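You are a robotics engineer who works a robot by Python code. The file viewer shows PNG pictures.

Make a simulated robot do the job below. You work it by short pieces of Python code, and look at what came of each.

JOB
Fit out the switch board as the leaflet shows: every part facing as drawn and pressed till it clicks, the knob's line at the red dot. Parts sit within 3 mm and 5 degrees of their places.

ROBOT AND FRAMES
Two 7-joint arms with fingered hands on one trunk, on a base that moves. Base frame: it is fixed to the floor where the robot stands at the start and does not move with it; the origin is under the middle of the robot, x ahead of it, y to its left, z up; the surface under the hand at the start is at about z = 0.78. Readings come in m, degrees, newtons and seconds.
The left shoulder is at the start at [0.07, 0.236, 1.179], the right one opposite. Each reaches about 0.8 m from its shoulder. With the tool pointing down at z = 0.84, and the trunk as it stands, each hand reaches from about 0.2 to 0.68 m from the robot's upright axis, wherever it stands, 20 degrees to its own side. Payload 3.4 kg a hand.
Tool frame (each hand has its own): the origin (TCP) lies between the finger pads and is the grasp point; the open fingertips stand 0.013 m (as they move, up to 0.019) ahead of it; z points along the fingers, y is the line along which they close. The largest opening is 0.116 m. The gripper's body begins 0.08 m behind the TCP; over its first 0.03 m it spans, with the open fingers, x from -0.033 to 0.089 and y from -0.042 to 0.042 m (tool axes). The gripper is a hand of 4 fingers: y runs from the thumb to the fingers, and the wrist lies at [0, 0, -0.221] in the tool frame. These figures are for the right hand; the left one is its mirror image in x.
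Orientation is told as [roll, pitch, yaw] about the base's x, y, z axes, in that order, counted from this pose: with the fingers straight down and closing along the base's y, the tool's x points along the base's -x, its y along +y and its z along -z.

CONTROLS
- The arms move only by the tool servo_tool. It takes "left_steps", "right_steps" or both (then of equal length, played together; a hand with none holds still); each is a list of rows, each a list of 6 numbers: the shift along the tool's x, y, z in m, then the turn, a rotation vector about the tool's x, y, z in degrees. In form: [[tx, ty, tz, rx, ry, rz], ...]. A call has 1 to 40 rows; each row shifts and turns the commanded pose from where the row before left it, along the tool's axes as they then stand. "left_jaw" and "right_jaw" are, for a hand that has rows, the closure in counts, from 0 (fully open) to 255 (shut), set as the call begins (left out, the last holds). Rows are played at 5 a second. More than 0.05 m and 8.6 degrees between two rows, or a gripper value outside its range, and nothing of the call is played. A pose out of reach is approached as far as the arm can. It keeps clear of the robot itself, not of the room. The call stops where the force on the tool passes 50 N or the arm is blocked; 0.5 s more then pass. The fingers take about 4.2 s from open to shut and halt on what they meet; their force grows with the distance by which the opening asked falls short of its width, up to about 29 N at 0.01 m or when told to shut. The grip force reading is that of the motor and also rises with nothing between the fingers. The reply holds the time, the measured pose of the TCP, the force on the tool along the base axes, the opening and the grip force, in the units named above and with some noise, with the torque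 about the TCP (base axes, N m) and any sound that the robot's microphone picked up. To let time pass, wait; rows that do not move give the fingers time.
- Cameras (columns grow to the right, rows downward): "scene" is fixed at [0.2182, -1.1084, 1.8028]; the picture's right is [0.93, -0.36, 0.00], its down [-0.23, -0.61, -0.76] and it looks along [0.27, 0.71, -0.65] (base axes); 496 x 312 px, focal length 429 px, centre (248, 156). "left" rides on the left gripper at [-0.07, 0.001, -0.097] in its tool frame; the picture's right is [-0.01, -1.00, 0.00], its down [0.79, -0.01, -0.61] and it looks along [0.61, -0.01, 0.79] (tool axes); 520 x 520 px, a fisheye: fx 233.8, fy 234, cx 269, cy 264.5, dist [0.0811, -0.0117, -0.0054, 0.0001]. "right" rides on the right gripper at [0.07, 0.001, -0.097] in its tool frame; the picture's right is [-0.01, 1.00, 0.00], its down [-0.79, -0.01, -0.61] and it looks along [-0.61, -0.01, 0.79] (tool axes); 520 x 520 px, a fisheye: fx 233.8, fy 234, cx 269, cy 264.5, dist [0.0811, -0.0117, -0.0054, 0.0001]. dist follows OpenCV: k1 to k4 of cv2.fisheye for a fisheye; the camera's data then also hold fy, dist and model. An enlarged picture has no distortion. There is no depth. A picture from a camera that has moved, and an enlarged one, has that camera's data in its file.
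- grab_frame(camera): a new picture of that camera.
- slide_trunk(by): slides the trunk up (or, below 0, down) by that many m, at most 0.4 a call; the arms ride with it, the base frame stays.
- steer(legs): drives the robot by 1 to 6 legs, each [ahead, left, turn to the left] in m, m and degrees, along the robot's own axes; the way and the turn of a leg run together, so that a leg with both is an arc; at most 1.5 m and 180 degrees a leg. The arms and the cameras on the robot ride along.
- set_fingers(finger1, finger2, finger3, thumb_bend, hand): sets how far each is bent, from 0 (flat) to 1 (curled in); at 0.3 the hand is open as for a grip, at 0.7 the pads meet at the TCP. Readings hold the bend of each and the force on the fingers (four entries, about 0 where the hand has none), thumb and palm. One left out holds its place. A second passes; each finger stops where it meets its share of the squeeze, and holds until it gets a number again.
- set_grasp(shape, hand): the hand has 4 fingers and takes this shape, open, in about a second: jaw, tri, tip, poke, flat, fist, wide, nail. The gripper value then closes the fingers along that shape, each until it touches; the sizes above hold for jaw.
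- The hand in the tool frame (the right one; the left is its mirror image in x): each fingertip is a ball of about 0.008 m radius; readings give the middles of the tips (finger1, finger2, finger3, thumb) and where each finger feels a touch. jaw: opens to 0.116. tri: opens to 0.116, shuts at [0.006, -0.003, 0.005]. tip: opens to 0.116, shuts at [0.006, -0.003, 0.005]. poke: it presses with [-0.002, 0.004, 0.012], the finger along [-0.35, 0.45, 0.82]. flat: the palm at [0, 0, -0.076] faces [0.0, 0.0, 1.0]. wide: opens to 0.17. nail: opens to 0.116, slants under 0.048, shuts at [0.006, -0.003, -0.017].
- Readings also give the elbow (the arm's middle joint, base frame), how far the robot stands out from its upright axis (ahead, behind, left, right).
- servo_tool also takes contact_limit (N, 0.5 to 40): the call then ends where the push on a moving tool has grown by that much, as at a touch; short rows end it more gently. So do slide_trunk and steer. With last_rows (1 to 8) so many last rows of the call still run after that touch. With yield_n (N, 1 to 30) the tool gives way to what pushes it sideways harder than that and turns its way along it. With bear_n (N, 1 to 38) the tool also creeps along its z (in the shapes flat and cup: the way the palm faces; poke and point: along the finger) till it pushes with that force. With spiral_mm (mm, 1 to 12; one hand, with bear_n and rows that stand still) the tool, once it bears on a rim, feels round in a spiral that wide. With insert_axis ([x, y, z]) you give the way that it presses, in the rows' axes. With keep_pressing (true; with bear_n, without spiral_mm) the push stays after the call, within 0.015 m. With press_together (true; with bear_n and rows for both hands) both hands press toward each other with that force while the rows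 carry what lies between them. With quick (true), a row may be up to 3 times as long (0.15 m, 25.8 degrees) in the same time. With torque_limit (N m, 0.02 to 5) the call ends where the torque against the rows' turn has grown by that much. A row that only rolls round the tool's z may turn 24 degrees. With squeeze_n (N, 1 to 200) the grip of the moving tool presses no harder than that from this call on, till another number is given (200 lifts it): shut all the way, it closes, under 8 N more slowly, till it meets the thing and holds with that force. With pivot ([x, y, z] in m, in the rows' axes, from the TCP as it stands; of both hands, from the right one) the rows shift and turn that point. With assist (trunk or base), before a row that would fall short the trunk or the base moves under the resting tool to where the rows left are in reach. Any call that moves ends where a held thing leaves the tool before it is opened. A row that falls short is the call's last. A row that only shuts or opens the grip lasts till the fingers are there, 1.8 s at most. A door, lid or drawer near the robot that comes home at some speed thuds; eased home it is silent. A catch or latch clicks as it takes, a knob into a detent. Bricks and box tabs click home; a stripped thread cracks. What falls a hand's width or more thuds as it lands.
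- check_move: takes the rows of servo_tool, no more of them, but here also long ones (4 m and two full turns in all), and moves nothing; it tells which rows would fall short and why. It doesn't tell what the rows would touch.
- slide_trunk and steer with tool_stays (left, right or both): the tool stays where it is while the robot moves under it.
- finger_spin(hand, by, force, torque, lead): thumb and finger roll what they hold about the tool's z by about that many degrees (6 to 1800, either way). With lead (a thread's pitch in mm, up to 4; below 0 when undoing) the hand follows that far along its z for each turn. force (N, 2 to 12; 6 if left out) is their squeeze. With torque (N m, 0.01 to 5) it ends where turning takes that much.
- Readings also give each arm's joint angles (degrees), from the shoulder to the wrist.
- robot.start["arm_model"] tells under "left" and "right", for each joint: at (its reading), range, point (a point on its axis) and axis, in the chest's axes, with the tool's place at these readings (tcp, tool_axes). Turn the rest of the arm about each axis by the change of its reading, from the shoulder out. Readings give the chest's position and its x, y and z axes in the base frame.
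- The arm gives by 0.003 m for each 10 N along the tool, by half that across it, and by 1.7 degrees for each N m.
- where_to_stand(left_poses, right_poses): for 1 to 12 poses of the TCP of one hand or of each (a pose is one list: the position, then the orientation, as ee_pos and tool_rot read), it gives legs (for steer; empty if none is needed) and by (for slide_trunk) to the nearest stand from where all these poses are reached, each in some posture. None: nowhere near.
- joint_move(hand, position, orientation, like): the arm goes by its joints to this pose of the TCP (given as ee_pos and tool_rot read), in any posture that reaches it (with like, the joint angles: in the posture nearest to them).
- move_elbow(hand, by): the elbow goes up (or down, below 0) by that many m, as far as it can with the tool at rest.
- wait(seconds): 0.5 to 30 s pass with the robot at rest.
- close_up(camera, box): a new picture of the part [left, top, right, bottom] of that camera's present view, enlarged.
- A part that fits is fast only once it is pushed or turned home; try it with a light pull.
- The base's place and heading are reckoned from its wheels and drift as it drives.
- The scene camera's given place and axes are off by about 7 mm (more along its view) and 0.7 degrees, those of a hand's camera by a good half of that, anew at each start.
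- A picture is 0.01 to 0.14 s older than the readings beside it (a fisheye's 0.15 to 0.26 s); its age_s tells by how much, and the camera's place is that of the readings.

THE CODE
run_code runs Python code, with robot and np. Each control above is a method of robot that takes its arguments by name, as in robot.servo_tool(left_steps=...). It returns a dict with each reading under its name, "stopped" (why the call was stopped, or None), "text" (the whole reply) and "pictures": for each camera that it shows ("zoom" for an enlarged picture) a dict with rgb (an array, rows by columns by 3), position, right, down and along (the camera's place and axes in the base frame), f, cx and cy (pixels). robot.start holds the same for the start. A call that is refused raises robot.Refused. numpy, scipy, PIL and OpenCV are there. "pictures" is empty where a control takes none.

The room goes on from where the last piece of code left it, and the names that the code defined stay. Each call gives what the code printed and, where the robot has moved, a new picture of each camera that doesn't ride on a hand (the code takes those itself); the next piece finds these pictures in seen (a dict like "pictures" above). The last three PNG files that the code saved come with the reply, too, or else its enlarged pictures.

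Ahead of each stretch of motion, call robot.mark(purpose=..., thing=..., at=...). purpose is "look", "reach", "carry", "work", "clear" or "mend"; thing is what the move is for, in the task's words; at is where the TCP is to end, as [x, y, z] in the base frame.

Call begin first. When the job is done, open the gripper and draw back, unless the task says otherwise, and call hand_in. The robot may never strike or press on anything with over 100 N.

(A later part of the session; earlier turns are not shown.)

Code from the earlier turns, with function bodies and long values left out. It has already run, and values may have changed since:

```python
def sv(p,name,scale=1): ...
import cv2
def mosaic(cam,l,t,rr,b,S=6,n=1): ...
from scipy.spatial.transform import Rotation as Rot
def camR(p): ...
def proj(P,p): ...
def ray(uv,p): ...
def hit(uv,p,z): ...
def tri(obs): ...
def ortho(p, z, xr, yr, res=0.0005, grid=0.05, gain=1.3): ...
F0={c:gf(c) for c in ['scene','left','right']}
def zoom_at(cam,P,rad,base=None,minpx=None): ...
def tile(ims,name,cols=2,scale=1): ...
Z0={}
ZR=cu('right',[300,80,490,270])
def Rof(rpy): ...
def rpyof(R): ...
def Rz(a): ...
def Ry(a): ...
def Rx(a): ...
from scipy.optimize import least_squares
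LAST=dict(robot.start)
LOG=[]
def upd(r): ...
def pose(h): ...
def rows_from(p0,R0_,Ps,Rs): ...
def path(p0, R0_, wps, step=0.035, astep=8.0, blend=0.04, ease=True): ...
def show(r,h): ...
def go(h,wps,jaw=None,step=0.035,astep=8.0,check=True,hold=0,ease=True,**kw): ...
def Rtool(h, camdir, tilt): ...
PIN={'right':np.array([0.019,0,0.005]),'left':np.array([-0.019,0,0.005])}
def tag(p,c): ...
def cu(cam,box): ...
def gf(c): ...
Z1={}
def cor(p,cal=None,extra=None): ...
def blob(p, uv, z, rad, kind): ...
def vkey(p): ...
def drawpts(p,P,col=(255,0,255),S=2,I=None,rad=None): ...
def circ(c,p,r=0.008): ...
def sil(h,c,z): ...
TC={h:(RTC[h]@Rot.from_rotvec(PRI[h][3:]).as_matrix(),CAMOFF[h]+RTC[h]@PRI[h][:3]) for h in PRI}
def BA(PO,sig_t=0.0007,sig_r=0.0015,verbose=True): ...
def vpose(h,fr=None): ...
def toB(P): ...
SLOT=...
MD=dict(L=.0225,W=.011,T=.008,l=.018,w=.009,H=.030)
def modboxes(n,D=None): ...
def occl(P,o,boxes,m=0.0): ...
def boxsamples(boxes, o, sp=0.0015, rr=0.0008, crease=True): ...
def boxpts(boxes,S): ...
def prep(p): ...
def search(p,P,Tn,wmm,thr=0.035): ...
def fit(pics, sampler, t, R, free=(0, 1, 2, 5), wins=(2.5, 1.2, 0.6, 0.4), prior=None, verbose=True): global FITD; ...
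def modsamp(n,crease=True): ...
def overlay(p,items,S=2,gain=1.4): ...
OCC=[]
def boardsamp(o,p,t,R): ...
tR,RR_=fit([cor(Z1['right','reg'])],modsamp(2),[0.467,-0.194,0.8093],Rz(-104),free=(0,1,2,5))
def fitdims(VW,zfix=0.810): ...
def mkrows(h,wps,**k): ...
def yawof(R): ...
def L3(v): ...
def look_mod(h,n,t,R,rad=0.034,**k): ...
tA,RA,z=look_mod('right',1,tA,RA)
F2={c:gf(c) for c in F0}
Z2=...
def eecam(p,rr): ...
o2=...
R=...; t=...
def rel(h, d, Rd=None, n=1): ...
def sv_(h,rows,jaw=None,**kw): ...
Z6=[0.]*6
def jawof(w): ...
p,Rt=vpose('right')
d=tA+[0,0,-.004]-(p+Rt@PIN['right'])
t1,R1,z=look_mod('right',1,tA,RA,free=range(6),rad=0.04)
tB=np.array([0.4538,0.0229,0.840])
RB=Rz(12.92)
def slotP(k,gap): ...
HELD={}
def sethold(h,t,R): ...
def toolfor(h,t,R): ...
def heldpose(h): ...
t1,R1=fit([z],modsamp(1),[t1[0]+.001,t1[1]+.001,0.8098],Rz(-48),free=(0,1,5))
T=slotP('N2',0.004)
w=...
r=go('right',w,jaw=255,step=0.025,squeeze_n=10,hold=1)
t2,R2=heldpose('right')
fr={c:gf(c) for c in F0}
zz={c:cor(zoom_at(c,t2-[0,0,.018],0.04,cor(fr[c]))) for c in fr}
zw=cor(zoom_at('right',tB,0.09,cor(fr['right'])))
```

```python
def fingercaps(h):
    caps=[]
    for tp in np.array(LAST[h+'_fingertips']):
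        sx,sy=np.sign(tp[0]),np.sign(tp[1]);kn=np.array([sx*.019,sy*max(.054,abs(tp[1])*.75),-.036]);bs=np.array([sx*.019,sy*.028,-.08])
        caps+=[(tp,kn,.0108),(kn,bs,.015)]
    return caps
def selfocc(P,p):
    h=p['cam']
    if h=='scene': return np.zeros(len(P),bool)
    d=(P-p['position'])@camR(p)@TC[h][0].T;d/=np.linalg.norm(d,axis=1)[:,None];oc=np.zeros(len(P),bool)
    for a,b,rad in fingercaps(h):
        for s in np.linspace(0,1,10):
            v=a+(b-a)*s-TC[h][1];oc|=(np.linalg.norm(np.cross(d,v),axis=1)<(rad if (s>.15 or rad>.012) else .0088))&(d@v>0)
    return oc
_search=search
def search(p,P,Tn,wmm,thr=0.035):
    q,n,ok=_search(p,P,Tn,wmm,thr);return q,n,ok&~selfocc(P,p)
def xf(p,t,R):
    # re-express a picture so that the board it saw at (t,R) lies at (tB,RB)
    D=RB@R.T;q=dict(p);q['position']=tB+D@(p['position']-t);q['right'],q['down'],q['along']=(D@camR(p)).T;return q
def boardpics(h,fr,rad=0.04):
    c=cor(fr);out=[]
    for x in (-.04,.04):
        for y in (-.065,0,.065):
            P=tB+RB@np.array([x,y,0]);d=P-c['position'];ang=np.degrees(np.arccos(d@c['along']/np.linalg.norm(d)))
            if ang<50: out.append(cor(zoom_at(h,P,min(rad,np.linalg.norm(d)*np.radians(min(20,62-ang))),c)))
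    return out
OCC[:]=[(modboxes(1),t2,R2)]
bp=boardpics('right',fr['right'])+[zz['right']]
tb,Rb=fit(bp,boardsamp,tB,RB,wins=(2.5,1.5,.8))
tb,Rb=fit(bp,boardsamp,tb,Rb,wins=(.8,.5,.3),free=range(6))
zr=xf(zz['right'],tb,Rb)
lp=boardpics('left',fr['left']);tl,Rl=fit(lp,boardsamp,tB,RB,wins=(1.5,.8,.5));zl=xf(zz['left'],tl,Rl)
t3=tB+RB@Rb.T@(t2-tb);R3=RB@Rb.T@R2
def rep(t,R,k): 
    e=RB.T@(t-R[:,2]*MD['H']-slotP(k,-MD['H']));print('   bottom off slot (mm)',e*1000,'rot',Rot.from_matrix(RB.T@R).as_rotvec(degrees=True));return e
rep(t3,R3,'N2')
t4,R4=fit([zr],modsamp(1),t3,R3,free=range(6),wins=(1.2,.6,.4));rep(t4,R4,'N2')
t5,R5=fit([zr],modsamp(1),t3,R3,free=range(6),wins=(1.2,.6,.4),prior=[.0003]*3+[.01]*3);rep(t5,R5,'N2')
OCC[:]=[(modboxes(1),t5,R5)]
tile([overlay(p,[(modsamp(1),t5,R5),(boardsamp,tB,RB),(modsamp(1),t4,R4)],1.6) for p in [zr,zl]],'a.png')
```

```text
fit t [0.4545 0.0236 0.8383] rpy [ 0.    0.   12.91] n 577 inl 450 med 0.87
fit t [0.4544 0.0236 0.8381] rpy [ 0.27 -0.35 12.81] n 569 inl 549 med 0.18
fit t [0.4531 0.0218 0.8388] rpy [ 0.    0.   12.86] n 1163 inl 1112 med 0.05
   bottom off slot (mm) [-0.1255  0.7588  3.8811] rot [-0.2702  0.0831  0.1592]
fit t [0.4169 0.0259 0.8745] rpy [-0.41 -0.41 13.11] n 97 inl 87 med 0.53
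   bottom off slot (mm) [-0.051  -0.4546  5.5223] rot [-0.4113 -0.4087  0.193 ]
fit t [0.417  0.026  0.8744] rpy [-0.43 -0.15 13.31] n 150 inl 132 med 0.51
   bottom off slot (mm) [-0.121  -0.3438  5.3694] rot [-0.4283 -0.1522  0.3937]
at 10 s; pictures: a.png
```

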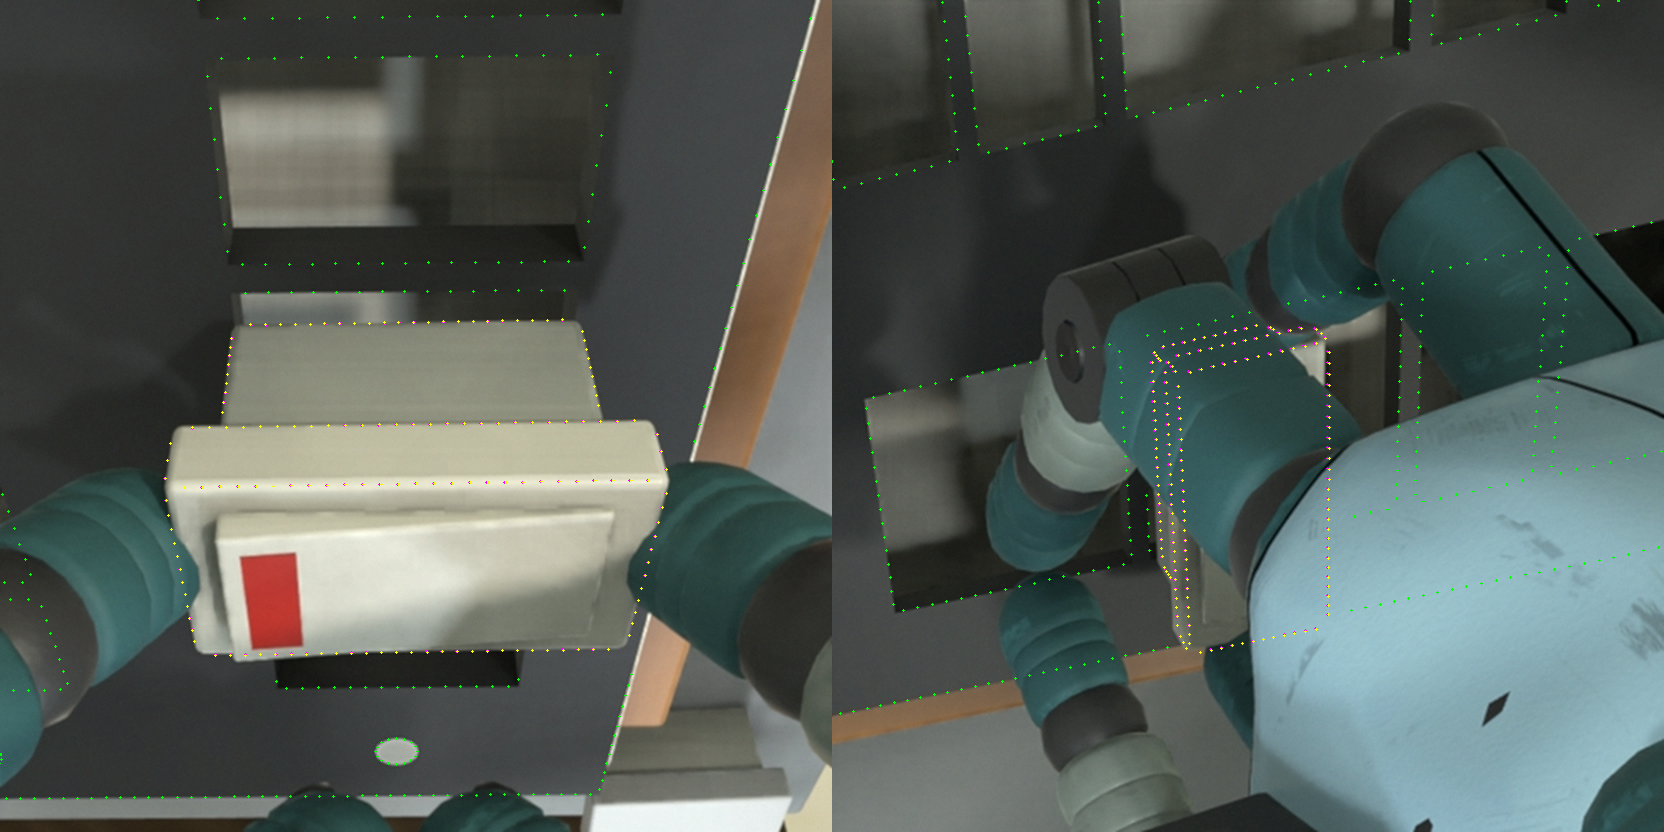

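```python
prep(zl);m=np.ones((520,520),np.uint8)
for l,t,rr,b in [(1298,336,1335,378),(1160,585,1177,640),(1185,632,1244,660)]:
    m[int(t/1.6):int(b/1.6),int((l-832)/1.6):int((rr-832)/1.6)]=0
zl['teal']=m
keys=['L','W','T','l','H'];t,R=t3.copy(),R3.copy()
for wmm in (1.0,.6,.4):
    D=[]
    for q in (zr,zl):
        b=modboxes(1);S=boxsamples(b,R.T@(q['position']-t),sp=.0008);P,Tn,w=boxpts(b,S);uv,nr,ok=search(q,P@R.T+t,Tn@R.T,wmm)
        sc=max(q['f']/((t-q['position'])@q['along'])*.00012,.4);D.append((q,[s for s,o in zip(S,ok) if o],uv[ok],nr[ok],w[ok]/sc));print(ok.sum())
    def res(x):
        DD=dict(MD);DD.update(zip(keys,x[:5]));DD['w']=DD['l']-.009;out=[]
        for q,S,uv,nr,w in D:
            P,_,_=boxpts(modboxes(1,DD),S);out.append(((proj(P@(Rot.from_rotvec(x[8:]).as_matrix()@R).T+t+x[5:8],q)-uv)*nr).sum(1)*w)
        out.append(np.repeat(Rot.from_matrix(Rot.from_rotvec(x[8:]).as_matrix()@R@R3.T).as_rotvec()[:2]/.01,9))
        return np.concatenate(out)
    s=least_squares(res,np.r_[[MD[k] for k in keys],np.zeros(6)],loss='cauchy',x_scale=.001)
    MD.update(zip(keys,s.x[:5]));MD['w']=MD['l']-.009;t=t+s.x[5:8];R=Rot.from_rotvec(s.x[8:]).as_matrix()@R
    print({k:round(float(v)*1000,2) for k,v in MD.items()},np.median(np.abs(s.fun)));rep(t,R,'N2')
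t6,R6=t,R
tile([overlay(p,[(modsamp(1),t,R)],1.6) for p in [zr,zl]],'a.png')
```

```text
242
24
{'L': 22.42, 'W': 11.63, 'T': 8.09, 'l': 18.56, 'w': 9.56, 'H': 28.49} 0.2561666773174595
   bottom off slot (mm) [-0.108  -0.0037  5.151 ] rot [-0.3419 -0.1841  0.3493]
236
31
{'L': 22.38, 'W': 11.58, 'T': 8.18, 'l': 18.6, 'w': 9.6, 'H': 28.67} 0.34593428947264576
   bottom off slot (mm) [-0.178   0.241   4.8705] rot [-0.0643  0.0462  0.6114]
226
29
{'L': 22.31, 'W': 11.62, 'T': 8.13, 'l': 18.59, 'w': 9.59, 'H': 28.64} 0.18925229616456773
   bottom off slot (mm) [-0.18    0.1815  4.8807] rot [-0.1966  0.1133  0.6281]
at 10 s; pictures: a.png
```

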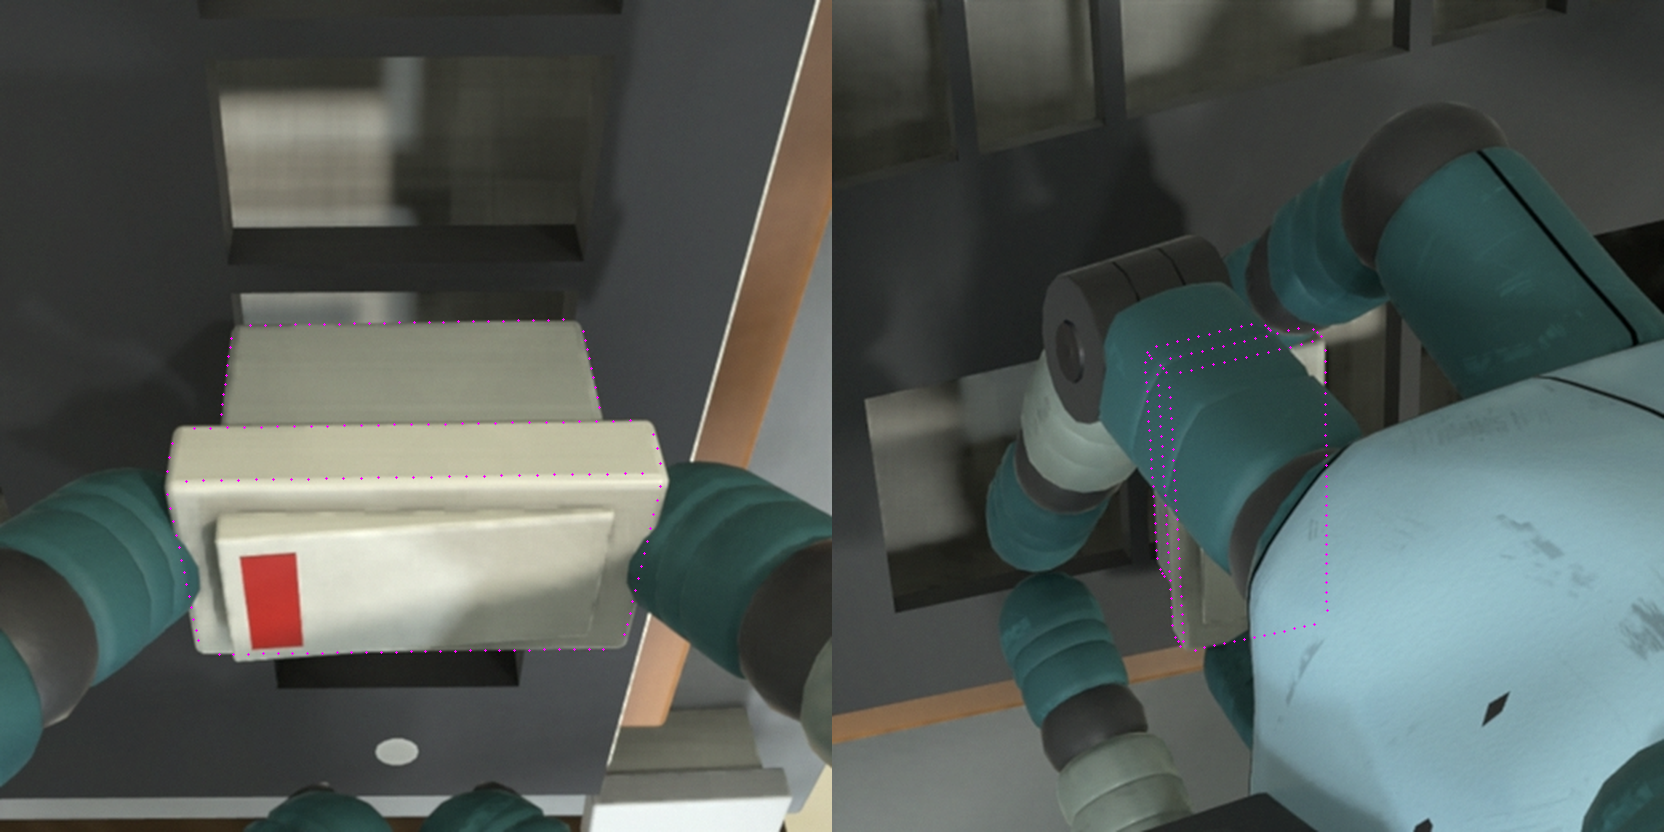

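```python
MD.update(L=.0225,W=.01125,T=.009,l=.01855,w=.0095,H=.029)
def relp(h,steps,pv):
    # steps: cumulative (shift, base rotvec deg) about the point pv
    p0,Ra=vpose(h);Ps=[];Rs=[]
    for d,rv in steps:
        D=Rot.from_rotvec(rv,degrees=True).as_matrix();Ps.append(pv+np.array(d)+D@(p0-pv));Rs.append(D@Ra)
    return rows_from(p0,Ra,Ps,Rs)
c=RB@np.array([.00015,-.0003,0]);rv=[0,0,-.3]
rows=relp('right',[(c+[0,0,-dz],rv) for dz in (.002,.004,.006,.008,.012,.016,.019)],t6)
r=sv_('right',rows,contact_limit=3)
def measure(h,n,k,tguess=None,left=False,prior=[.0003]*3+[.01]*3,wins=(1.5,.8,.4)):
    global zr,tb,Rb
    t2,R2=heldpose(h);f=gf(h)
    z=cor(zoom_at(h,t2-[0,0,.016],0.04 if n==1 else 0.045,cor(f)))
    OCC[:]=[(modboxes(n),t2,R2)]
    bp=boardpics(h,f)+[z]
    tb,Rb=fit(bp,boardsamp,tB,RB,wins=(3,2,1.2,.8),verbose=False)
    tb,Rb=fit(bp,boardsamp,tb,Rb,wins=(.8,.5,.3),free=range(6))
    zr=xf(z,tb,Rb);t3=tB+RB@Rb.T@(t2-tb);R3=RB@Rb.T@R2;rep(t3,R3,k)
    def sm(o,p,t,R):
        P,T,w=modsamp(n,False)(o,p,t,R);ok=(P@R.T+t)[:,2]>tB[2]+.001;return P[ok],T[ok],w[ok]
    t,R=fit([zr],sm,t3,R3,free=range(6),wins=wins,prior=prior);rep(t,R,k)
    OCC[:]=[(modboxes(n),t,R)]
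    tile([overlay(zr,[(sm,t,R),(boardsamp,tB,RB)],1.6),overlay(cor(zoom_at('scene',t,.04)),[],1.6)],'a.png')
    return t,R,t3,R3
t,R,_,_=measure('right',1,'N2')
```

```text
t=11.9 right pos [0.4141, 0.0417, 0.8665] rot [-0.2, -14.9, 102.5] F [-1.2, 0.4, -2.2] w 0.0323 g 10.1 | stopped: stopped in row 6 (right hand): the force on the tool changed by as much as was asked; the commanded pose now lies on the row's line, as far along as the tool got {'right_touch': [[0.0191, 0.0227, 0.0049], None, None, [0.0188, -0.0225, 0.0046]], "right joints allow a turn about the tool's z of": [110.0, -230.0], 'stopped in row 6 (right hand)': "the force on the tool changed by as much as was asked; the commanded pose now lies on the row's line, as far along as the tool got"}
fit t [0.4555 0.0235 0.8398] rpy [ 0.29 -0.23 12.66] n 482 inl 446 med 0.59
   bottom off slot (mm) [ 0.4031  0.1186 -8.5594] rot [-0.2673  0.0859 -0.4568]
fit t [0.4175 0.0257 0.8616] rpy [ 0.74 -0.13 12.47] n 120 inl 117 med 0.16
   bottom off slot (mm) [ 0.2638 -0.2191 -7.433 ] rot [ 0.7383 -0.1365 -0.4482]
at 12 s; pictures: scene, a.png
```

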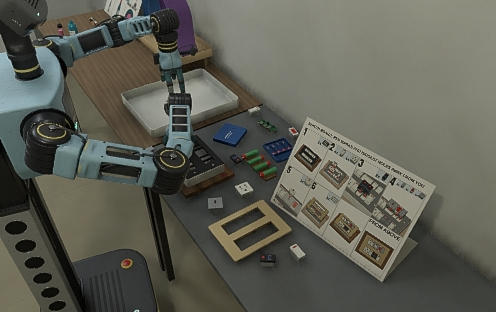

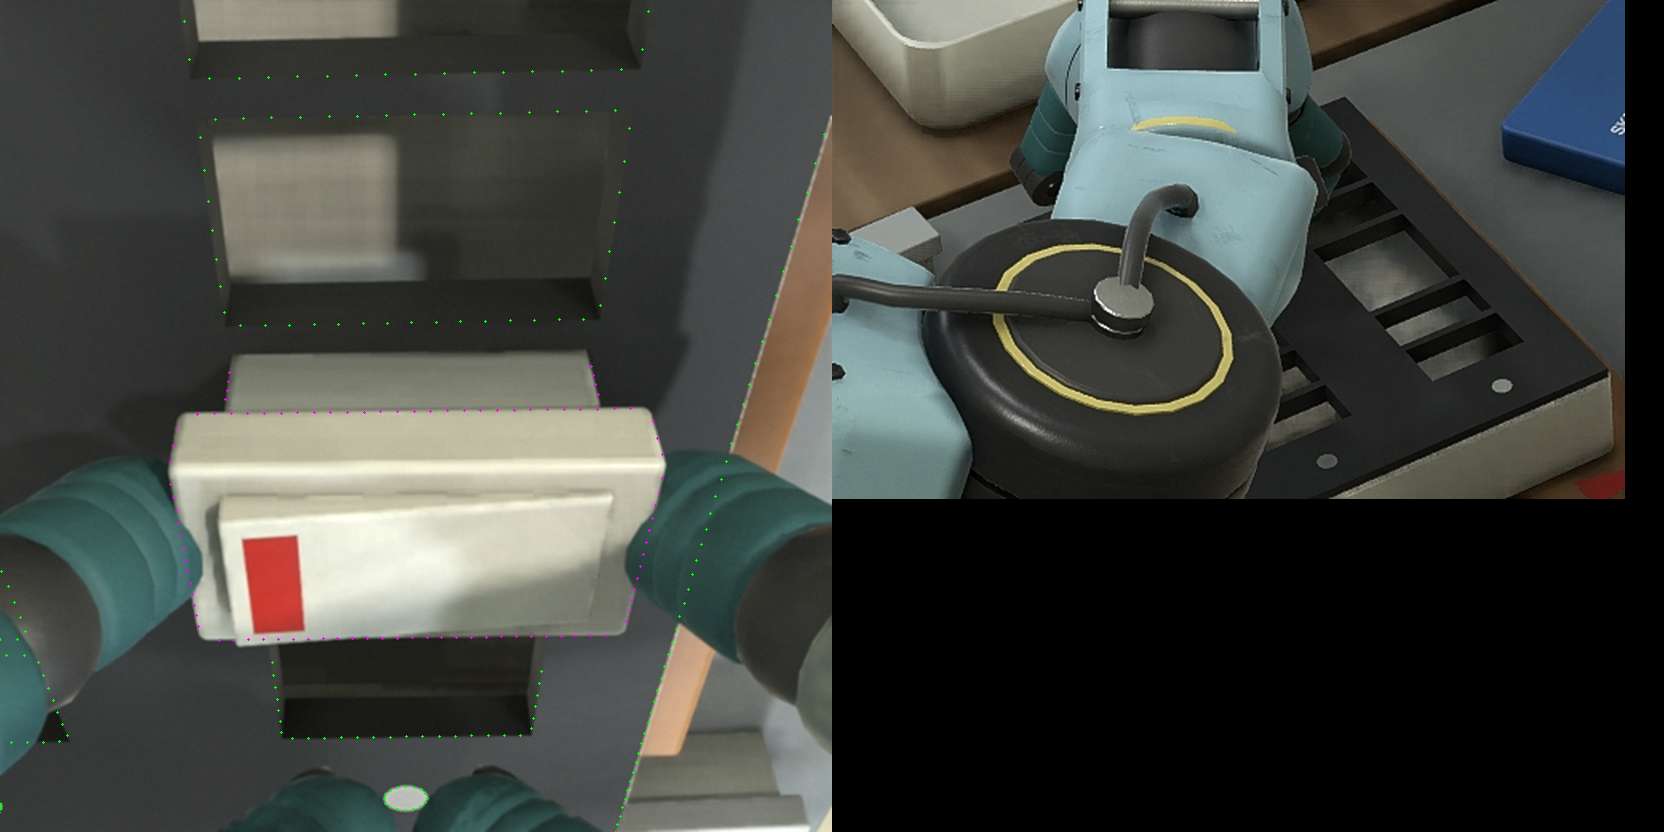

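```python
rows=relp('right',[(np.array([0,0,-dz]),[0,0,0]) for dz in (.003,.006,.008)],t)+[Z6]*2
r=sv_('right',rows,contact_limit=9)
t,R,_,_=measure('right',1,'N2')
```

```text
t=13.2 right pos [0.4135, 0.0429, 0.8612] rot [-0.3, -14.8, 102.5] F [-0.1, 1.0, 4.3] w 0.0323 g 9.7 | stopped: None {'left_mean force': [0.45, 0.27, 0.1], 'right_mean force': [-0.64, -0.41, 3.81], 'right_touch': [[0.0189, 0.0223, 0.0052], None, None, [0.0192, -0.0224, 0.0049]], "right joints allow a turn about the tool's z of": [140.0, -230.0]}
fit t [0.4539 0.0235 0.8396] rpy [ 0.02 -0.18 12.83] n 485 inl 458 med 0.49
   bottom off slot (mm) [  0.6183   1.0566 -13.6763] rot [-0.2251 -0.0795 -0.5349]
fit t [0.4172 0.0267 0.8569] rpy [-0.7  -0.26 12.49] n 113 inl 101 med 0.25
   bottom off slot (mm) [  0.3317   0.1553 -12.1367] rot [-0.6972 -0.256  -0.436 ]
at 13 s; pictures: scene, a.png
```

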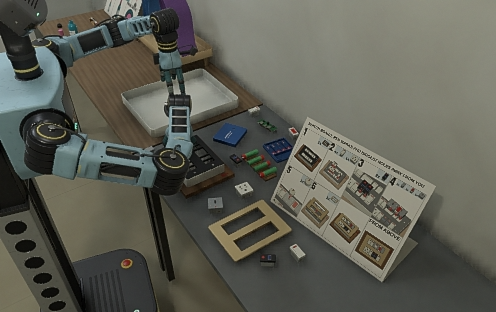

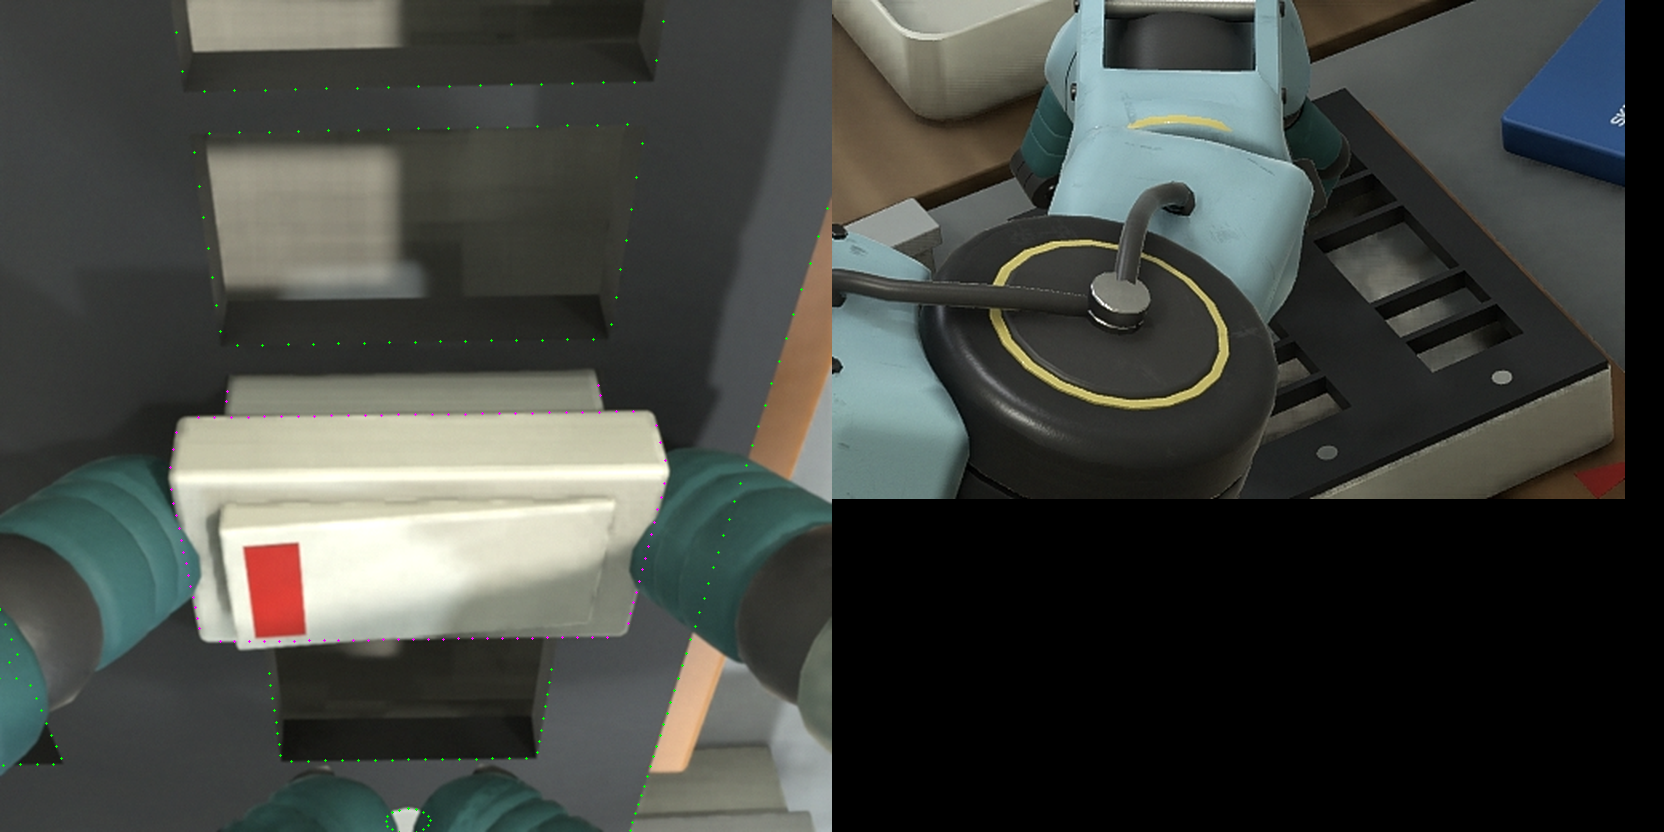

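```python
robot.mark(purpose='work',thing='switch',at=L3(pose('right')[0]+[0,0,0.0]))
p,Rt=vpose('right');tmod=tb+Rb@RB.T@(t-tB)
r=sv_('right',[Z6]+rel('right',[0,0,0.016],n=2),jaw=jawof(0.052))
print(r['right_fingertips'])
t=tmod
f=gf('right');z=cor(zoom_at('right',t-[0,0,.005],0.04,cor(f)))
def measure_free(h,n,k,t,R=None,wins=(4,2.5,1.2,.6),free=(0,1,2,5),pic=True):
    global zr,tb,Rb
    R=RB if R is None else R;f=gf(h);z=cor(zoom_at(h,t-[0,0,.008],0.04 if n==1 else 0.045,cor(f)))
    OCC[:]=[(modboxes(n),t,R)];bp=boardpics(h,f)+[z]
    tb,Rb=fit(bp,boardsamp,tB,RB,wins=(3,2,1.2,.8),verbose=False);tb,Rb=fit(bp,boardsamp,tb,Rb,wins=(.8,.5,.3),free=range(6))
    zr=xf(z,tb,Rb)
    def sm(o,p,t,R):
        P,T,w=modsamp(n,False)(o,p,t,R);ok=(P@R.T+t)[:,2]>tB[2]-.0005;return P[ok],T[ok],w[ok]
    t,R=fit([zr],sm,t,R,free=(2,),wins=wins,verbose=False)
    t,R=fit([zr],sm,t,R,free=free,wins=(.8,.5));print('top above grid (mm) %.1f'%((t[2]-tB[2])*1000));rep(t,R,k)
    OCC[:]=[(modboxes(n),t,R)]
    if pic: tile([overlay(zr,[(sm,t,R),(boardsamp,tB,RB)],1.6),overlay(cor(zoom_at('scene',t,.04)),[],1.6)],'a.png')
    return t,R
t,R=measure_free('right',1,'N2',slotP('N2',-.0125))
```

```text
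t=15.8 right pos [0.4136, 0.0423, 0.8762] rot [-0.4, -15.0, 102.5] F [-0.6, -0.1, 0.2] w 0.0515 g 0.0 | stopped: None {"right joints allow a turn about the tool's z of": [110.0, -230.0]}
[[0.0193, 0.0337, 0.0049], [-0.0181, 0.0339, 0.0055], [-0.0188, -0.0343, 0.004], [0.0183, -0.0338, 0.0047]]
fit t [0.4547 0.0246 0.84  ] rpy [ 0.14 -0.13 12.85] n 581 inl 566 med 0.6
fit t [0.417  0.0266 0.857 ] rpy [ 0.    0.   13.01] n 92 inl 83 med 0.65
top above grid (mm) 17.0
   bottom off slot (mm) [ -0.0001   0.3943 -11.955 ] rot [0.     0.     0.0855]
at 16 s; pictures: scene, a.png
```

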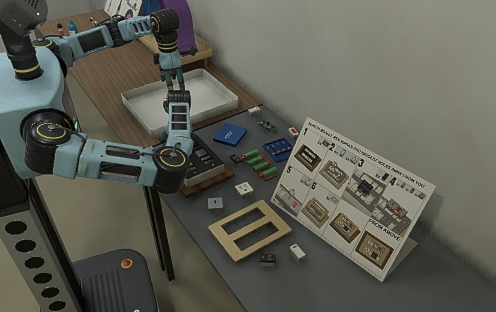

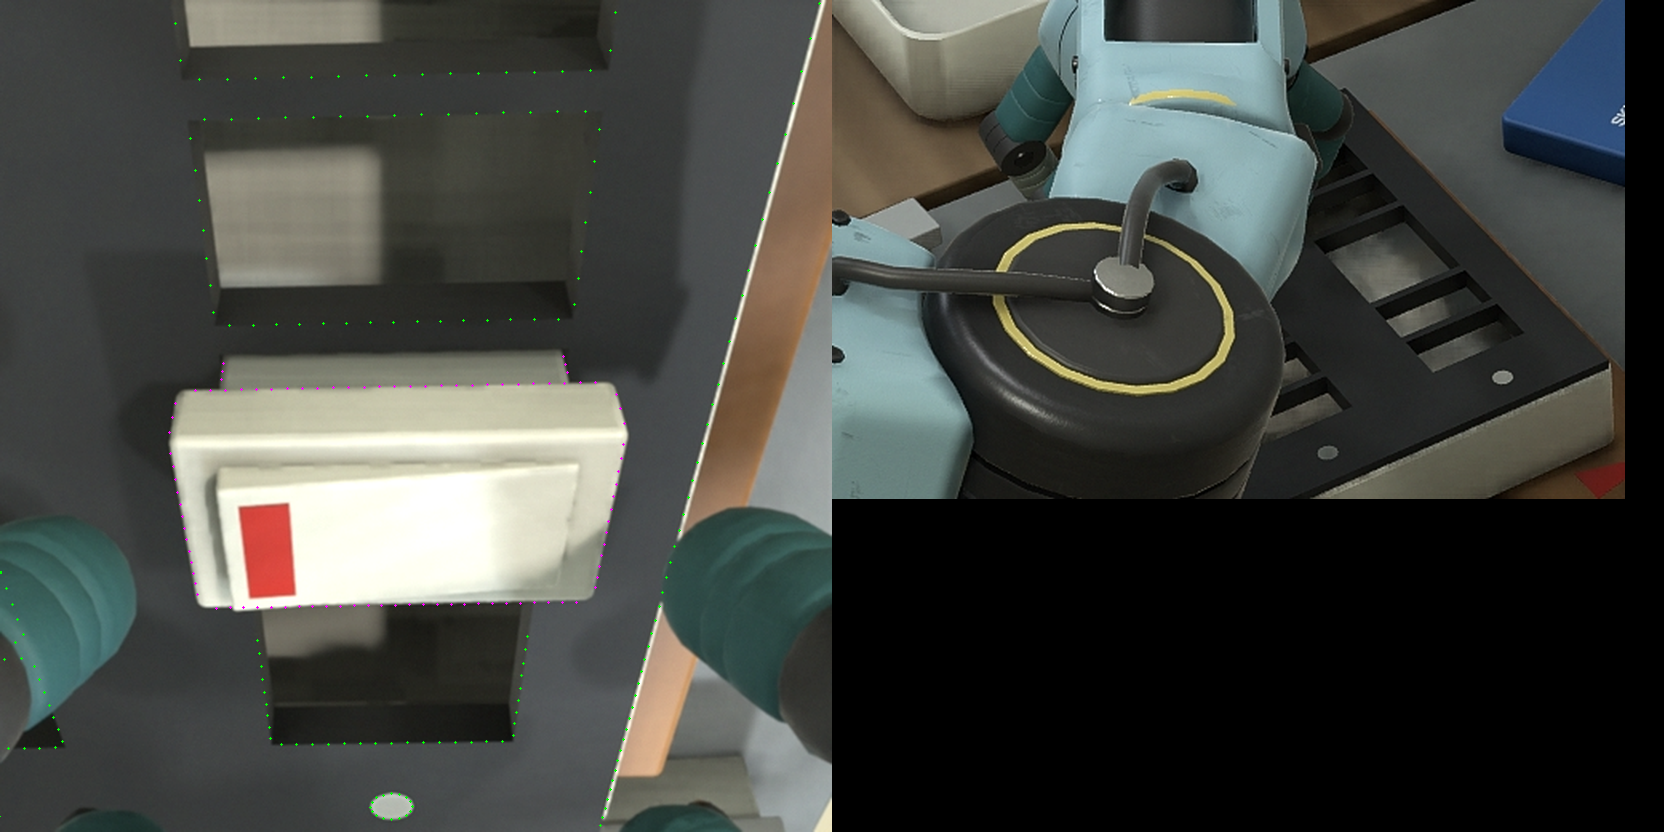

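```python
def tobd(P): return tB+RB@Rb.T@(P-tb)   # reading frame -> board-fixed frame, by the last board fit
PRS={'right':np.array([0.019,0,0.0]),'left':np.array([-0.019,0,0.0])}
p,Rt=vpose('right');pp=tobd(p+Rt@PRS['right']);print(RB.T@(pp-t)*1000)
d=t+RB@np.array([-.002,0,0.0165])-pp
r=sv_('right',rel('right',d)+[Z6]*6,jaw=250)
print(r['right_fingertips'])
r=sv_('right',rel('right',[0,0,-0.024],n=8),contact_limit=22)
print(r['right_fingertips'],r['right_finger forces'])
t,R=measure_free('right',1,'N2',slotP('N2',-.017))
```

```text
[ 0.0919 -0.8651 13.7302]
t=17.8 right pos [0.4129, 0.0431, 0.8771] rot [-0.5, -14.8, 102.6] F [6.7, 2.4, 0.6] w 0.0099 g 10.0 | stopped: None {'left_mean force': [-0.01, -0.22, -0.26], 'right_mean force': [1.35, 0.52, 0.81], 'right_touch': [None, None, None, [0.0226, -0.0138, 0.0128]], "right joints allow a turn about the tool's z of": [110.0, -230.0]}
[[0.0191, 0.002, 0.0001], [-0.019, 0.0063, 0.0017], [-0.0194, -0.0058, 0.0022], [0.0177, -0.0136, 0.0038]]
t=20.2 right pos [0.4173, 0.0444, 0.8687] rot [-1.7, -14.4, 103.3] F [4.4, 2.3, 0.3] w 0.0117 g 10.0 | stopped: stopped in row 8 (right hand): the force on the tool changed by as much as was asked; the commanded pose now lies on the row's line, as far along as the tool got {'right_touch': [None, None, None, [0.0176, -0.0108, 0.0085]], "right joints allow a turn about the tool's z of": [140.0, -230.0], 'stopped in row 8 (right hand)': "the force on the tool changed by as much as was asked; the commanded pose now lies on the row's line, as far along as the tool got"}
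[[0.0186, 0.0009, -0.0008], [-0.0191, 0.006, 0.0001], [-0.0194, -0.0066, 0.0009], [0.0183, -0.0115, 0.0027]] [0.0, 0.1, 0.1, 0.1, 9.6, 0.1]
fit t [0.451  0.021  0.8403] rpy [ 0.12 -0.28 13.19] n 286 inl 264 med 0.74
fit t [0.4175 0.026  0.8573] rpy [ 0.   0.  12.7] n 38 inl 29 med 0.52
top above grid (mm) 17.3
   bottom off slot (mm) [  0.354   -0.2616 -11.6709] rot [ 0.      0.     -0.2224]
at 22 s; pictures: scene, a.png
```

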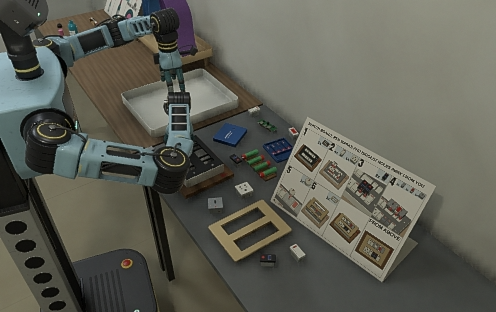

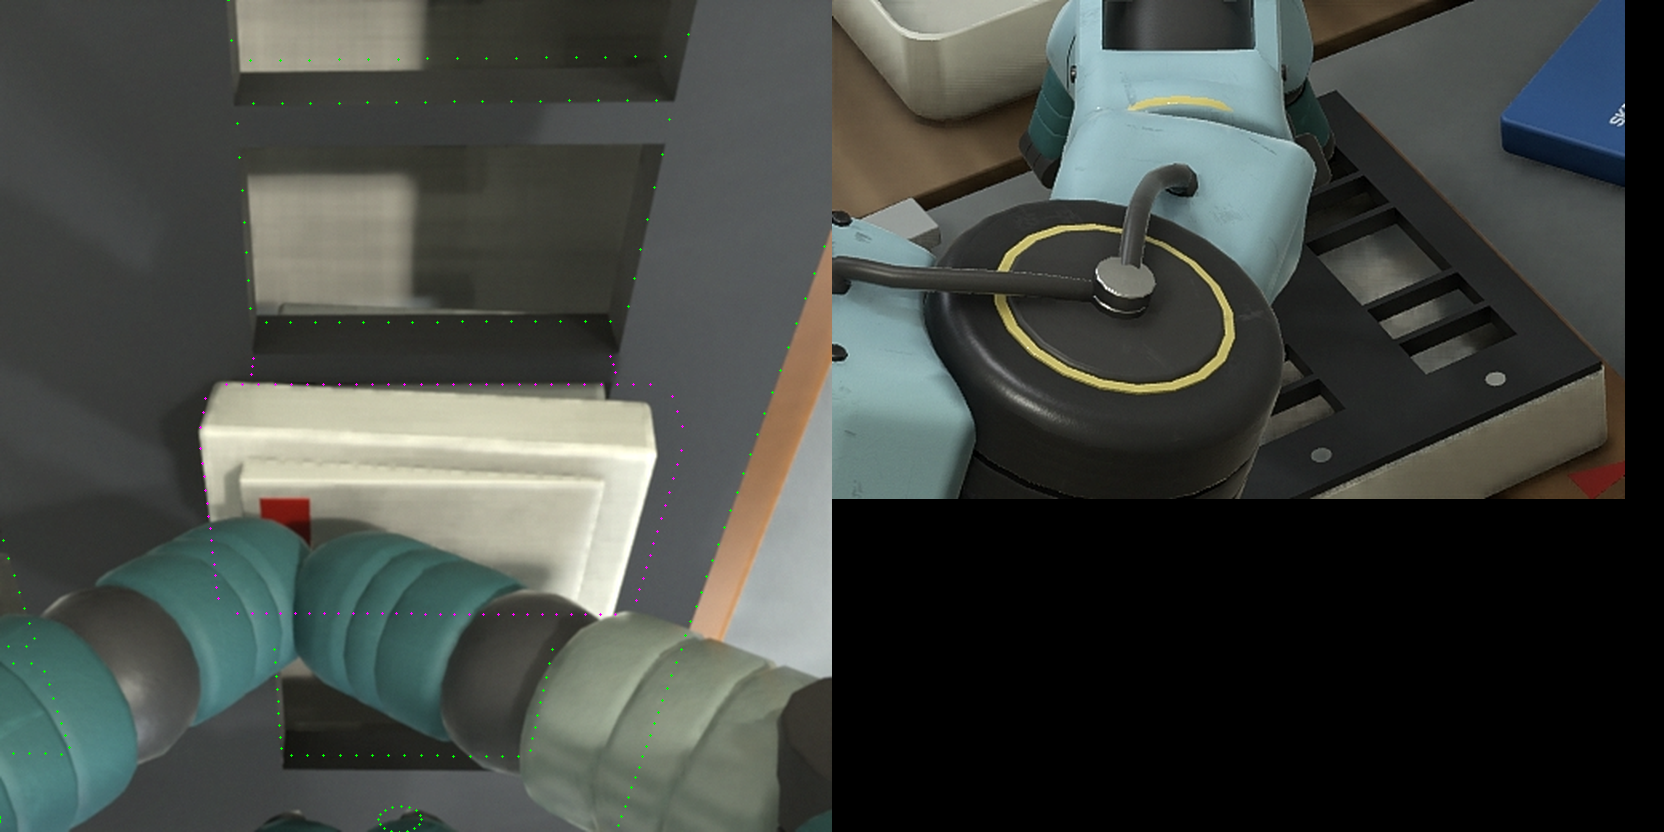

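```python
def find_board(c,t0=None,R0_=None,span=0.006,pics=None):
    t0=tB if t0 is None else t0;R0_=RB if R0_ is None else R0_
    f=gf(c);bp=pics or (boardpics(c,f) if c!='scene' else [cor(zoom_at('scene',tB,.04,cor(f)))])
    # coarse search on edge strength, then edge fit
    E=[]
    for p in bp:
        prep(p);P,T,w=boardsamp(R0_.T@(p['position']-t0),p,t0,R0_);P=P@R0_.T+t0;T=T@R0_.T
        uv=proj(P,p);Hh,Ww=p['rgb'].shape[:2];ok=(uv[:,0]>5)&(uv[:,0]<Ww-5)&(uv[:,1]>5)&(uv[:,1]<Hh-5)&~selfocc(P,p)
        if ok.sum()<5: continue
        P=P[ok];tt=proj(P+T[ok]*1e-4,p)-uv[ok];tt/=np.linalg.norm(tt,axis=1)[:,None]
        g=p['sm'].mean(-1);gx=cv2.Sobel(g,cv2.CV_32F,1,0)/8;gy=cv2.Sobel(g,cv2.CV_32F,0,1)/8;mg=np.hypot(gx,gy)+1e-6;k=np.minimum(mg,.15)/mg**2
        sg=max(1,float(np.median(.0005*p['f']/((P-p['position'])@p['along']))))
        E.append((p,P,tt,[cv2.GaussianBlur(a*k,(0,0),sg)*sg for a in (gx*gx,gx*gy,gy*gy)]))
    best=(-1,None)
    g1=np.arange(-span,span+1e-6,.00075)
    Dd=np.array([(a,b,c_) for a in g1 for b in g1 for c_ in (np.arange(-.003,.0031,.001) if c!='scene' else [0])]);sc=np.zeros(len(Dd))
    for p,P,tt,(xx,xy,yy) in E:
        uv=proj(P[None]+Dd[:,None],p).astype(int);u=np.clip(uv[...,0],0,xx.shape[1]-1);v=np.clip(uv[...,1],0,xx.shape[0]-1)
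        sc+=(xx[v,u]*tt[:,1]**2-2*xy[v,u]*tt[:,0]*tt[:,1]+yy[v,u]*tt[:,0]**2).sum(1)
    t=t0+Dd[np.argmax(sc)]
    t,R=fit(bp,boardsamp,t,R0_,wins=(1.2,.8,.6),free=(0,1,2,5) if c!='scene' else (0,1,5),verbose=False)
    t,R=fit(bp,boardsamp,t,R,wins=(.6,.4,.3),free=range(6) if c!='scene' else (0,1,5))
    return t,R,bp
OCC[:]=[(modboxes(1),slotP('N2',-.016),RB)]
for c in ['scene','left','right']: tb,Rb,bp=find_board(c)
z=cor(zoom_at('right',slotP('N2',-.02),0.04))
tm=tb+Rb@RB.T@(slotP('N2',-.016)-tB)
t,R=fit([z],lambda o,p,t,R:(lambda b:boxpts(b,boxsamples(b,o)))(modboxes(1)[:1]),tm,Rb@Ry(7),free=range(6),wins=(3,2,1,.5),prior=[.002,.002,.004,.02,.2,.02])
print(Rb.T@(t-tb)*1000,Rot.from_matrix(Rb.T@R).as_rotvec(degrees=True))
tile([overlay(z,[(modsamp(1),t,R),(boardsamp,tb,Rb)],1.6),overlay(cor(zoom_at('left',t,.04)),[],1.6)],'a.png')
```

```text
fit t [0.4515 0.0222 0.84  ] rpy [ 0.    0.   13.25] n 517 inl 436 med 0.01
fit t [0.4532 0.0223 0.8393] rpy [-0.12 -0.07 13.28] n 1151 inl 1091 med 0.03
fit t [0.4503 0.0241 0.8404] rpy [-0.02 -0.25 13.27] n 336 inl 328 med 0.17
fit t [0.4148 0.0279 0.8524] rpy [-5.19  5.18 13.31] n 128 inl 128 med 0.25
[-33.5674  11.7636  12.126 ] [-5.1728  5.4266  0.2946]
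at 28 s; pictures: a.png
```

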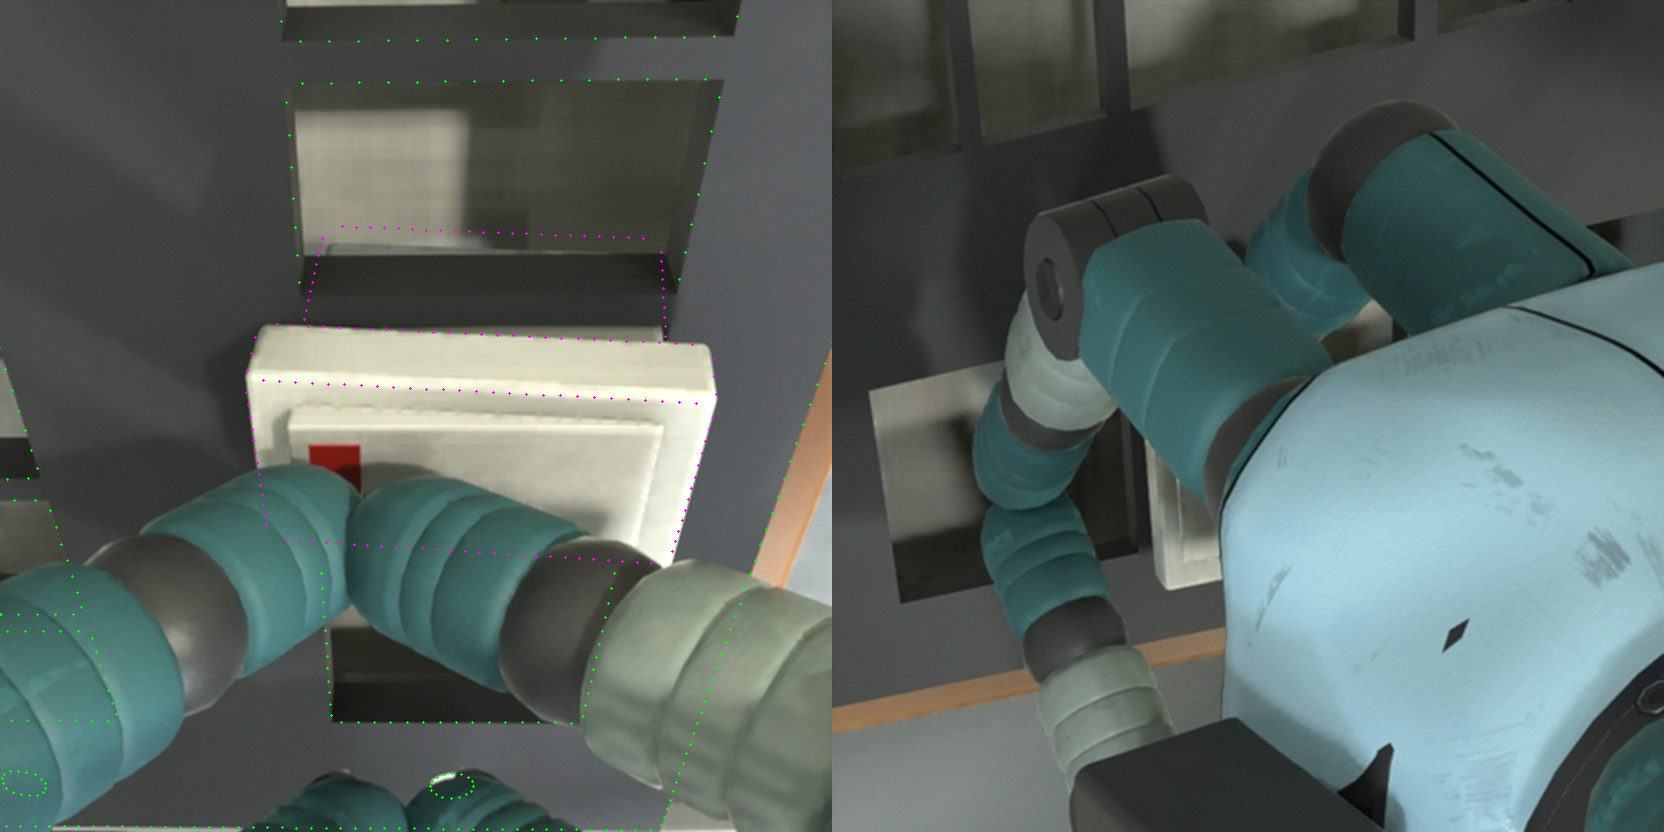

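```python
tB=np.array([0.4517,0.0226,0.840]);RB=Rz(13.27)
PRS=PIN
p,Rt=vpose('right');pp=tobd(p+Rt@PRS['right']);top=slotP('N2',-.020);print(RB.T@(pp-top)*1000)
d=top+RB@np.array([-.005,0,0.021])-pp
robot.mark(purpose='mend',thing='switch',at=L3(p+d-[0,0,.013]))
r=sv_('right',relp('right',[(np.array([0,0,d[2]*.8])+d*[.3,.3,0],[0,0,0]),(d,[0,0,0])],p)+[Z6],jaw=jawof(0.008),squeeze_n=200)
print(r['right_fingertips'])
tb,Rb,bp=find_board('right')
p,Rt=vpose('right');pp=tobd(p+Rt@PRS['right']);print(RB.T@(pp-top)*1000)
z=cor(zoom_at('right',top,0.04))
tile([overlay(z,[(boardsamp,tb,Rb)],1.6)],'a.png',1)
```

```text
[8.1039 1.3875 9.7219]
t=31.7 right pos [0.4021, 0.0399, 0.8803] rot [-1.4, -14.5, 103.1] F [-0.3, -0.6, 0.0] w 0.0171 g 27.1 | stopped: None {"right joints allow a turn about the tool's z of": [110.0, -230.0]}
[[0.0188, 0.0069, 0.0015], [-0.019, 0.014, 0.0016], [-0.0186, -0.0144, 0.0018], [0.0187, -0.0107, 0.0021]]
fit t [0.4521 0.0237 0.8406] rpy [ 0.11 -0.29 13.24] n 413 inl 382 med 0.57
[-7.6666  0.3211 21.4666]
at 33 s; pictures: scene, a.png
```

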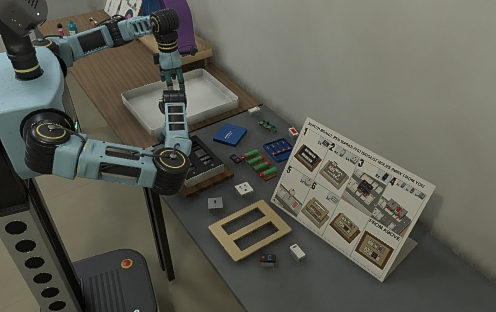

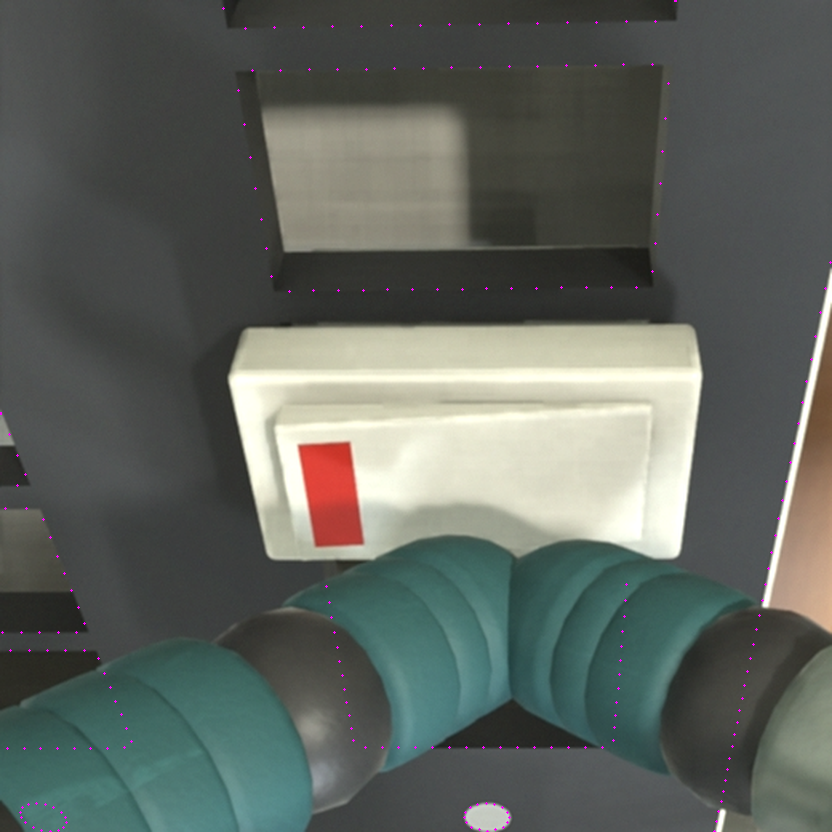

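```python
def measure_free(h,n,k,t,R=None,wins=(4,2.5,1.2,.6),free=(0,1,2,5),pic=True):
    global zr,tb,Rb
    R=RB if R is None else R;f=gf(h);z=cor(zoom_at(h,t-[0,0,.008],0.04 if n==1 else 0.045,cor(f)))
    OCC[:]=[(modboxes(n),t,R)];tb,Rb,bp=find_board(h,span=.004,pics=boardpics(h,f)+[z])
    zr=xf(z,tb,Rb)
    def sm(o,p,t,R):
        P,T,w=modsamp(n,False)(o,p,t,R);ok=(P@R.T+t)[:,2]>tB[2]-.0015;return P[ok],T[ok],w[ok]
    t,R=fit([zr],sm,t,R,free=(2,),wins=wins,verbose=False)
    print('top above grid (mm), centred fit: %.1f'%((t[2]-tB[2])*1000))
    t,R=fit([zr],sm,t,R,free=free,wins=(.8,.5));rep(t,R,k)
    OCC[:]=[(modboxes(n),t,R)]
    if pic: tile([overlay(zr,[(sm,t,R),(boardsamp,tB,RB)],1.6)],'a.png',1)
    return t,R
t,R=measure_free('right',1,'N2',slotP('N2',-.017),pic=False)
c=RB@np.array([.003,0,0])
r=sv_('right',relp('right',[(c+[0,0,-dz],[0,0,0]) for dz in (.004,.008,.011,.014,.016,.018,.020,.022)],p)+[Z6]*2,contact_limit=28)
print(r['right_fingertips'],r['right_finger forces'])
t,R=measure_free('right',1,'N2',slotP('N2',-.019))
```

```text
fit t [0.452  0.0237 0.8406] rpy [ 0.12 -0.28 13.23] n 487 inl 470 med 0.38
top above grid (mm), centred fit: 12.1
fit t [0.4147 0.0252 0.8528] rpy [ 0.    0.   13.17] n 61 inl 59 med 0.05
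   bottom off slot (mm) [ -0.4126  -0.3672 -16.1847] rot [ 0.      0.     -0.1014]
t=39.9 right pos [0.4062, 0.0409, 0.8638] rot [-1.8, -14.0, 103.3] F [1.9, 1.9, 15.4] w 0.0181 g 26.2 | stopped: None {'left_mean force': [0.36, 0.05, 0.22], 'right_mean force': [0.84, 1.2, 16.43], 'right_touch': [None, None, None, [0.0213, -0.0045, 0.0051]], "right joints allow a turn about the tool's z of": [140.0, -230.0], 'heard': 'snap'}
[[0.019, 0.0041, -0.0011], [-0.0182, 0.0057, -0.0016], [-0.0196, -0.0058, -0.0011], [0.0181, -0.0071, -0.0005]] [0.0, 0.0, 0.0, 0.1, 23.2, 0.1]
fit t [0.4522 0.0225 0.8386] rpy [ 0.13 -0.21 13.2 ] n 442 inl 427 med 0.25
top above grid (mm), centred fit: 8.4
fit t [0.4148 0.0249 0.8496] rpy [ 0.    0.   13.12] n 45 inl 45 med 0.04
   bottom off slot (mm) [ -0.4358  -0.7123 -19.4248] rot [ 0.      0.     -0.1531]
at 40 s; pictures: scene, a.png
```

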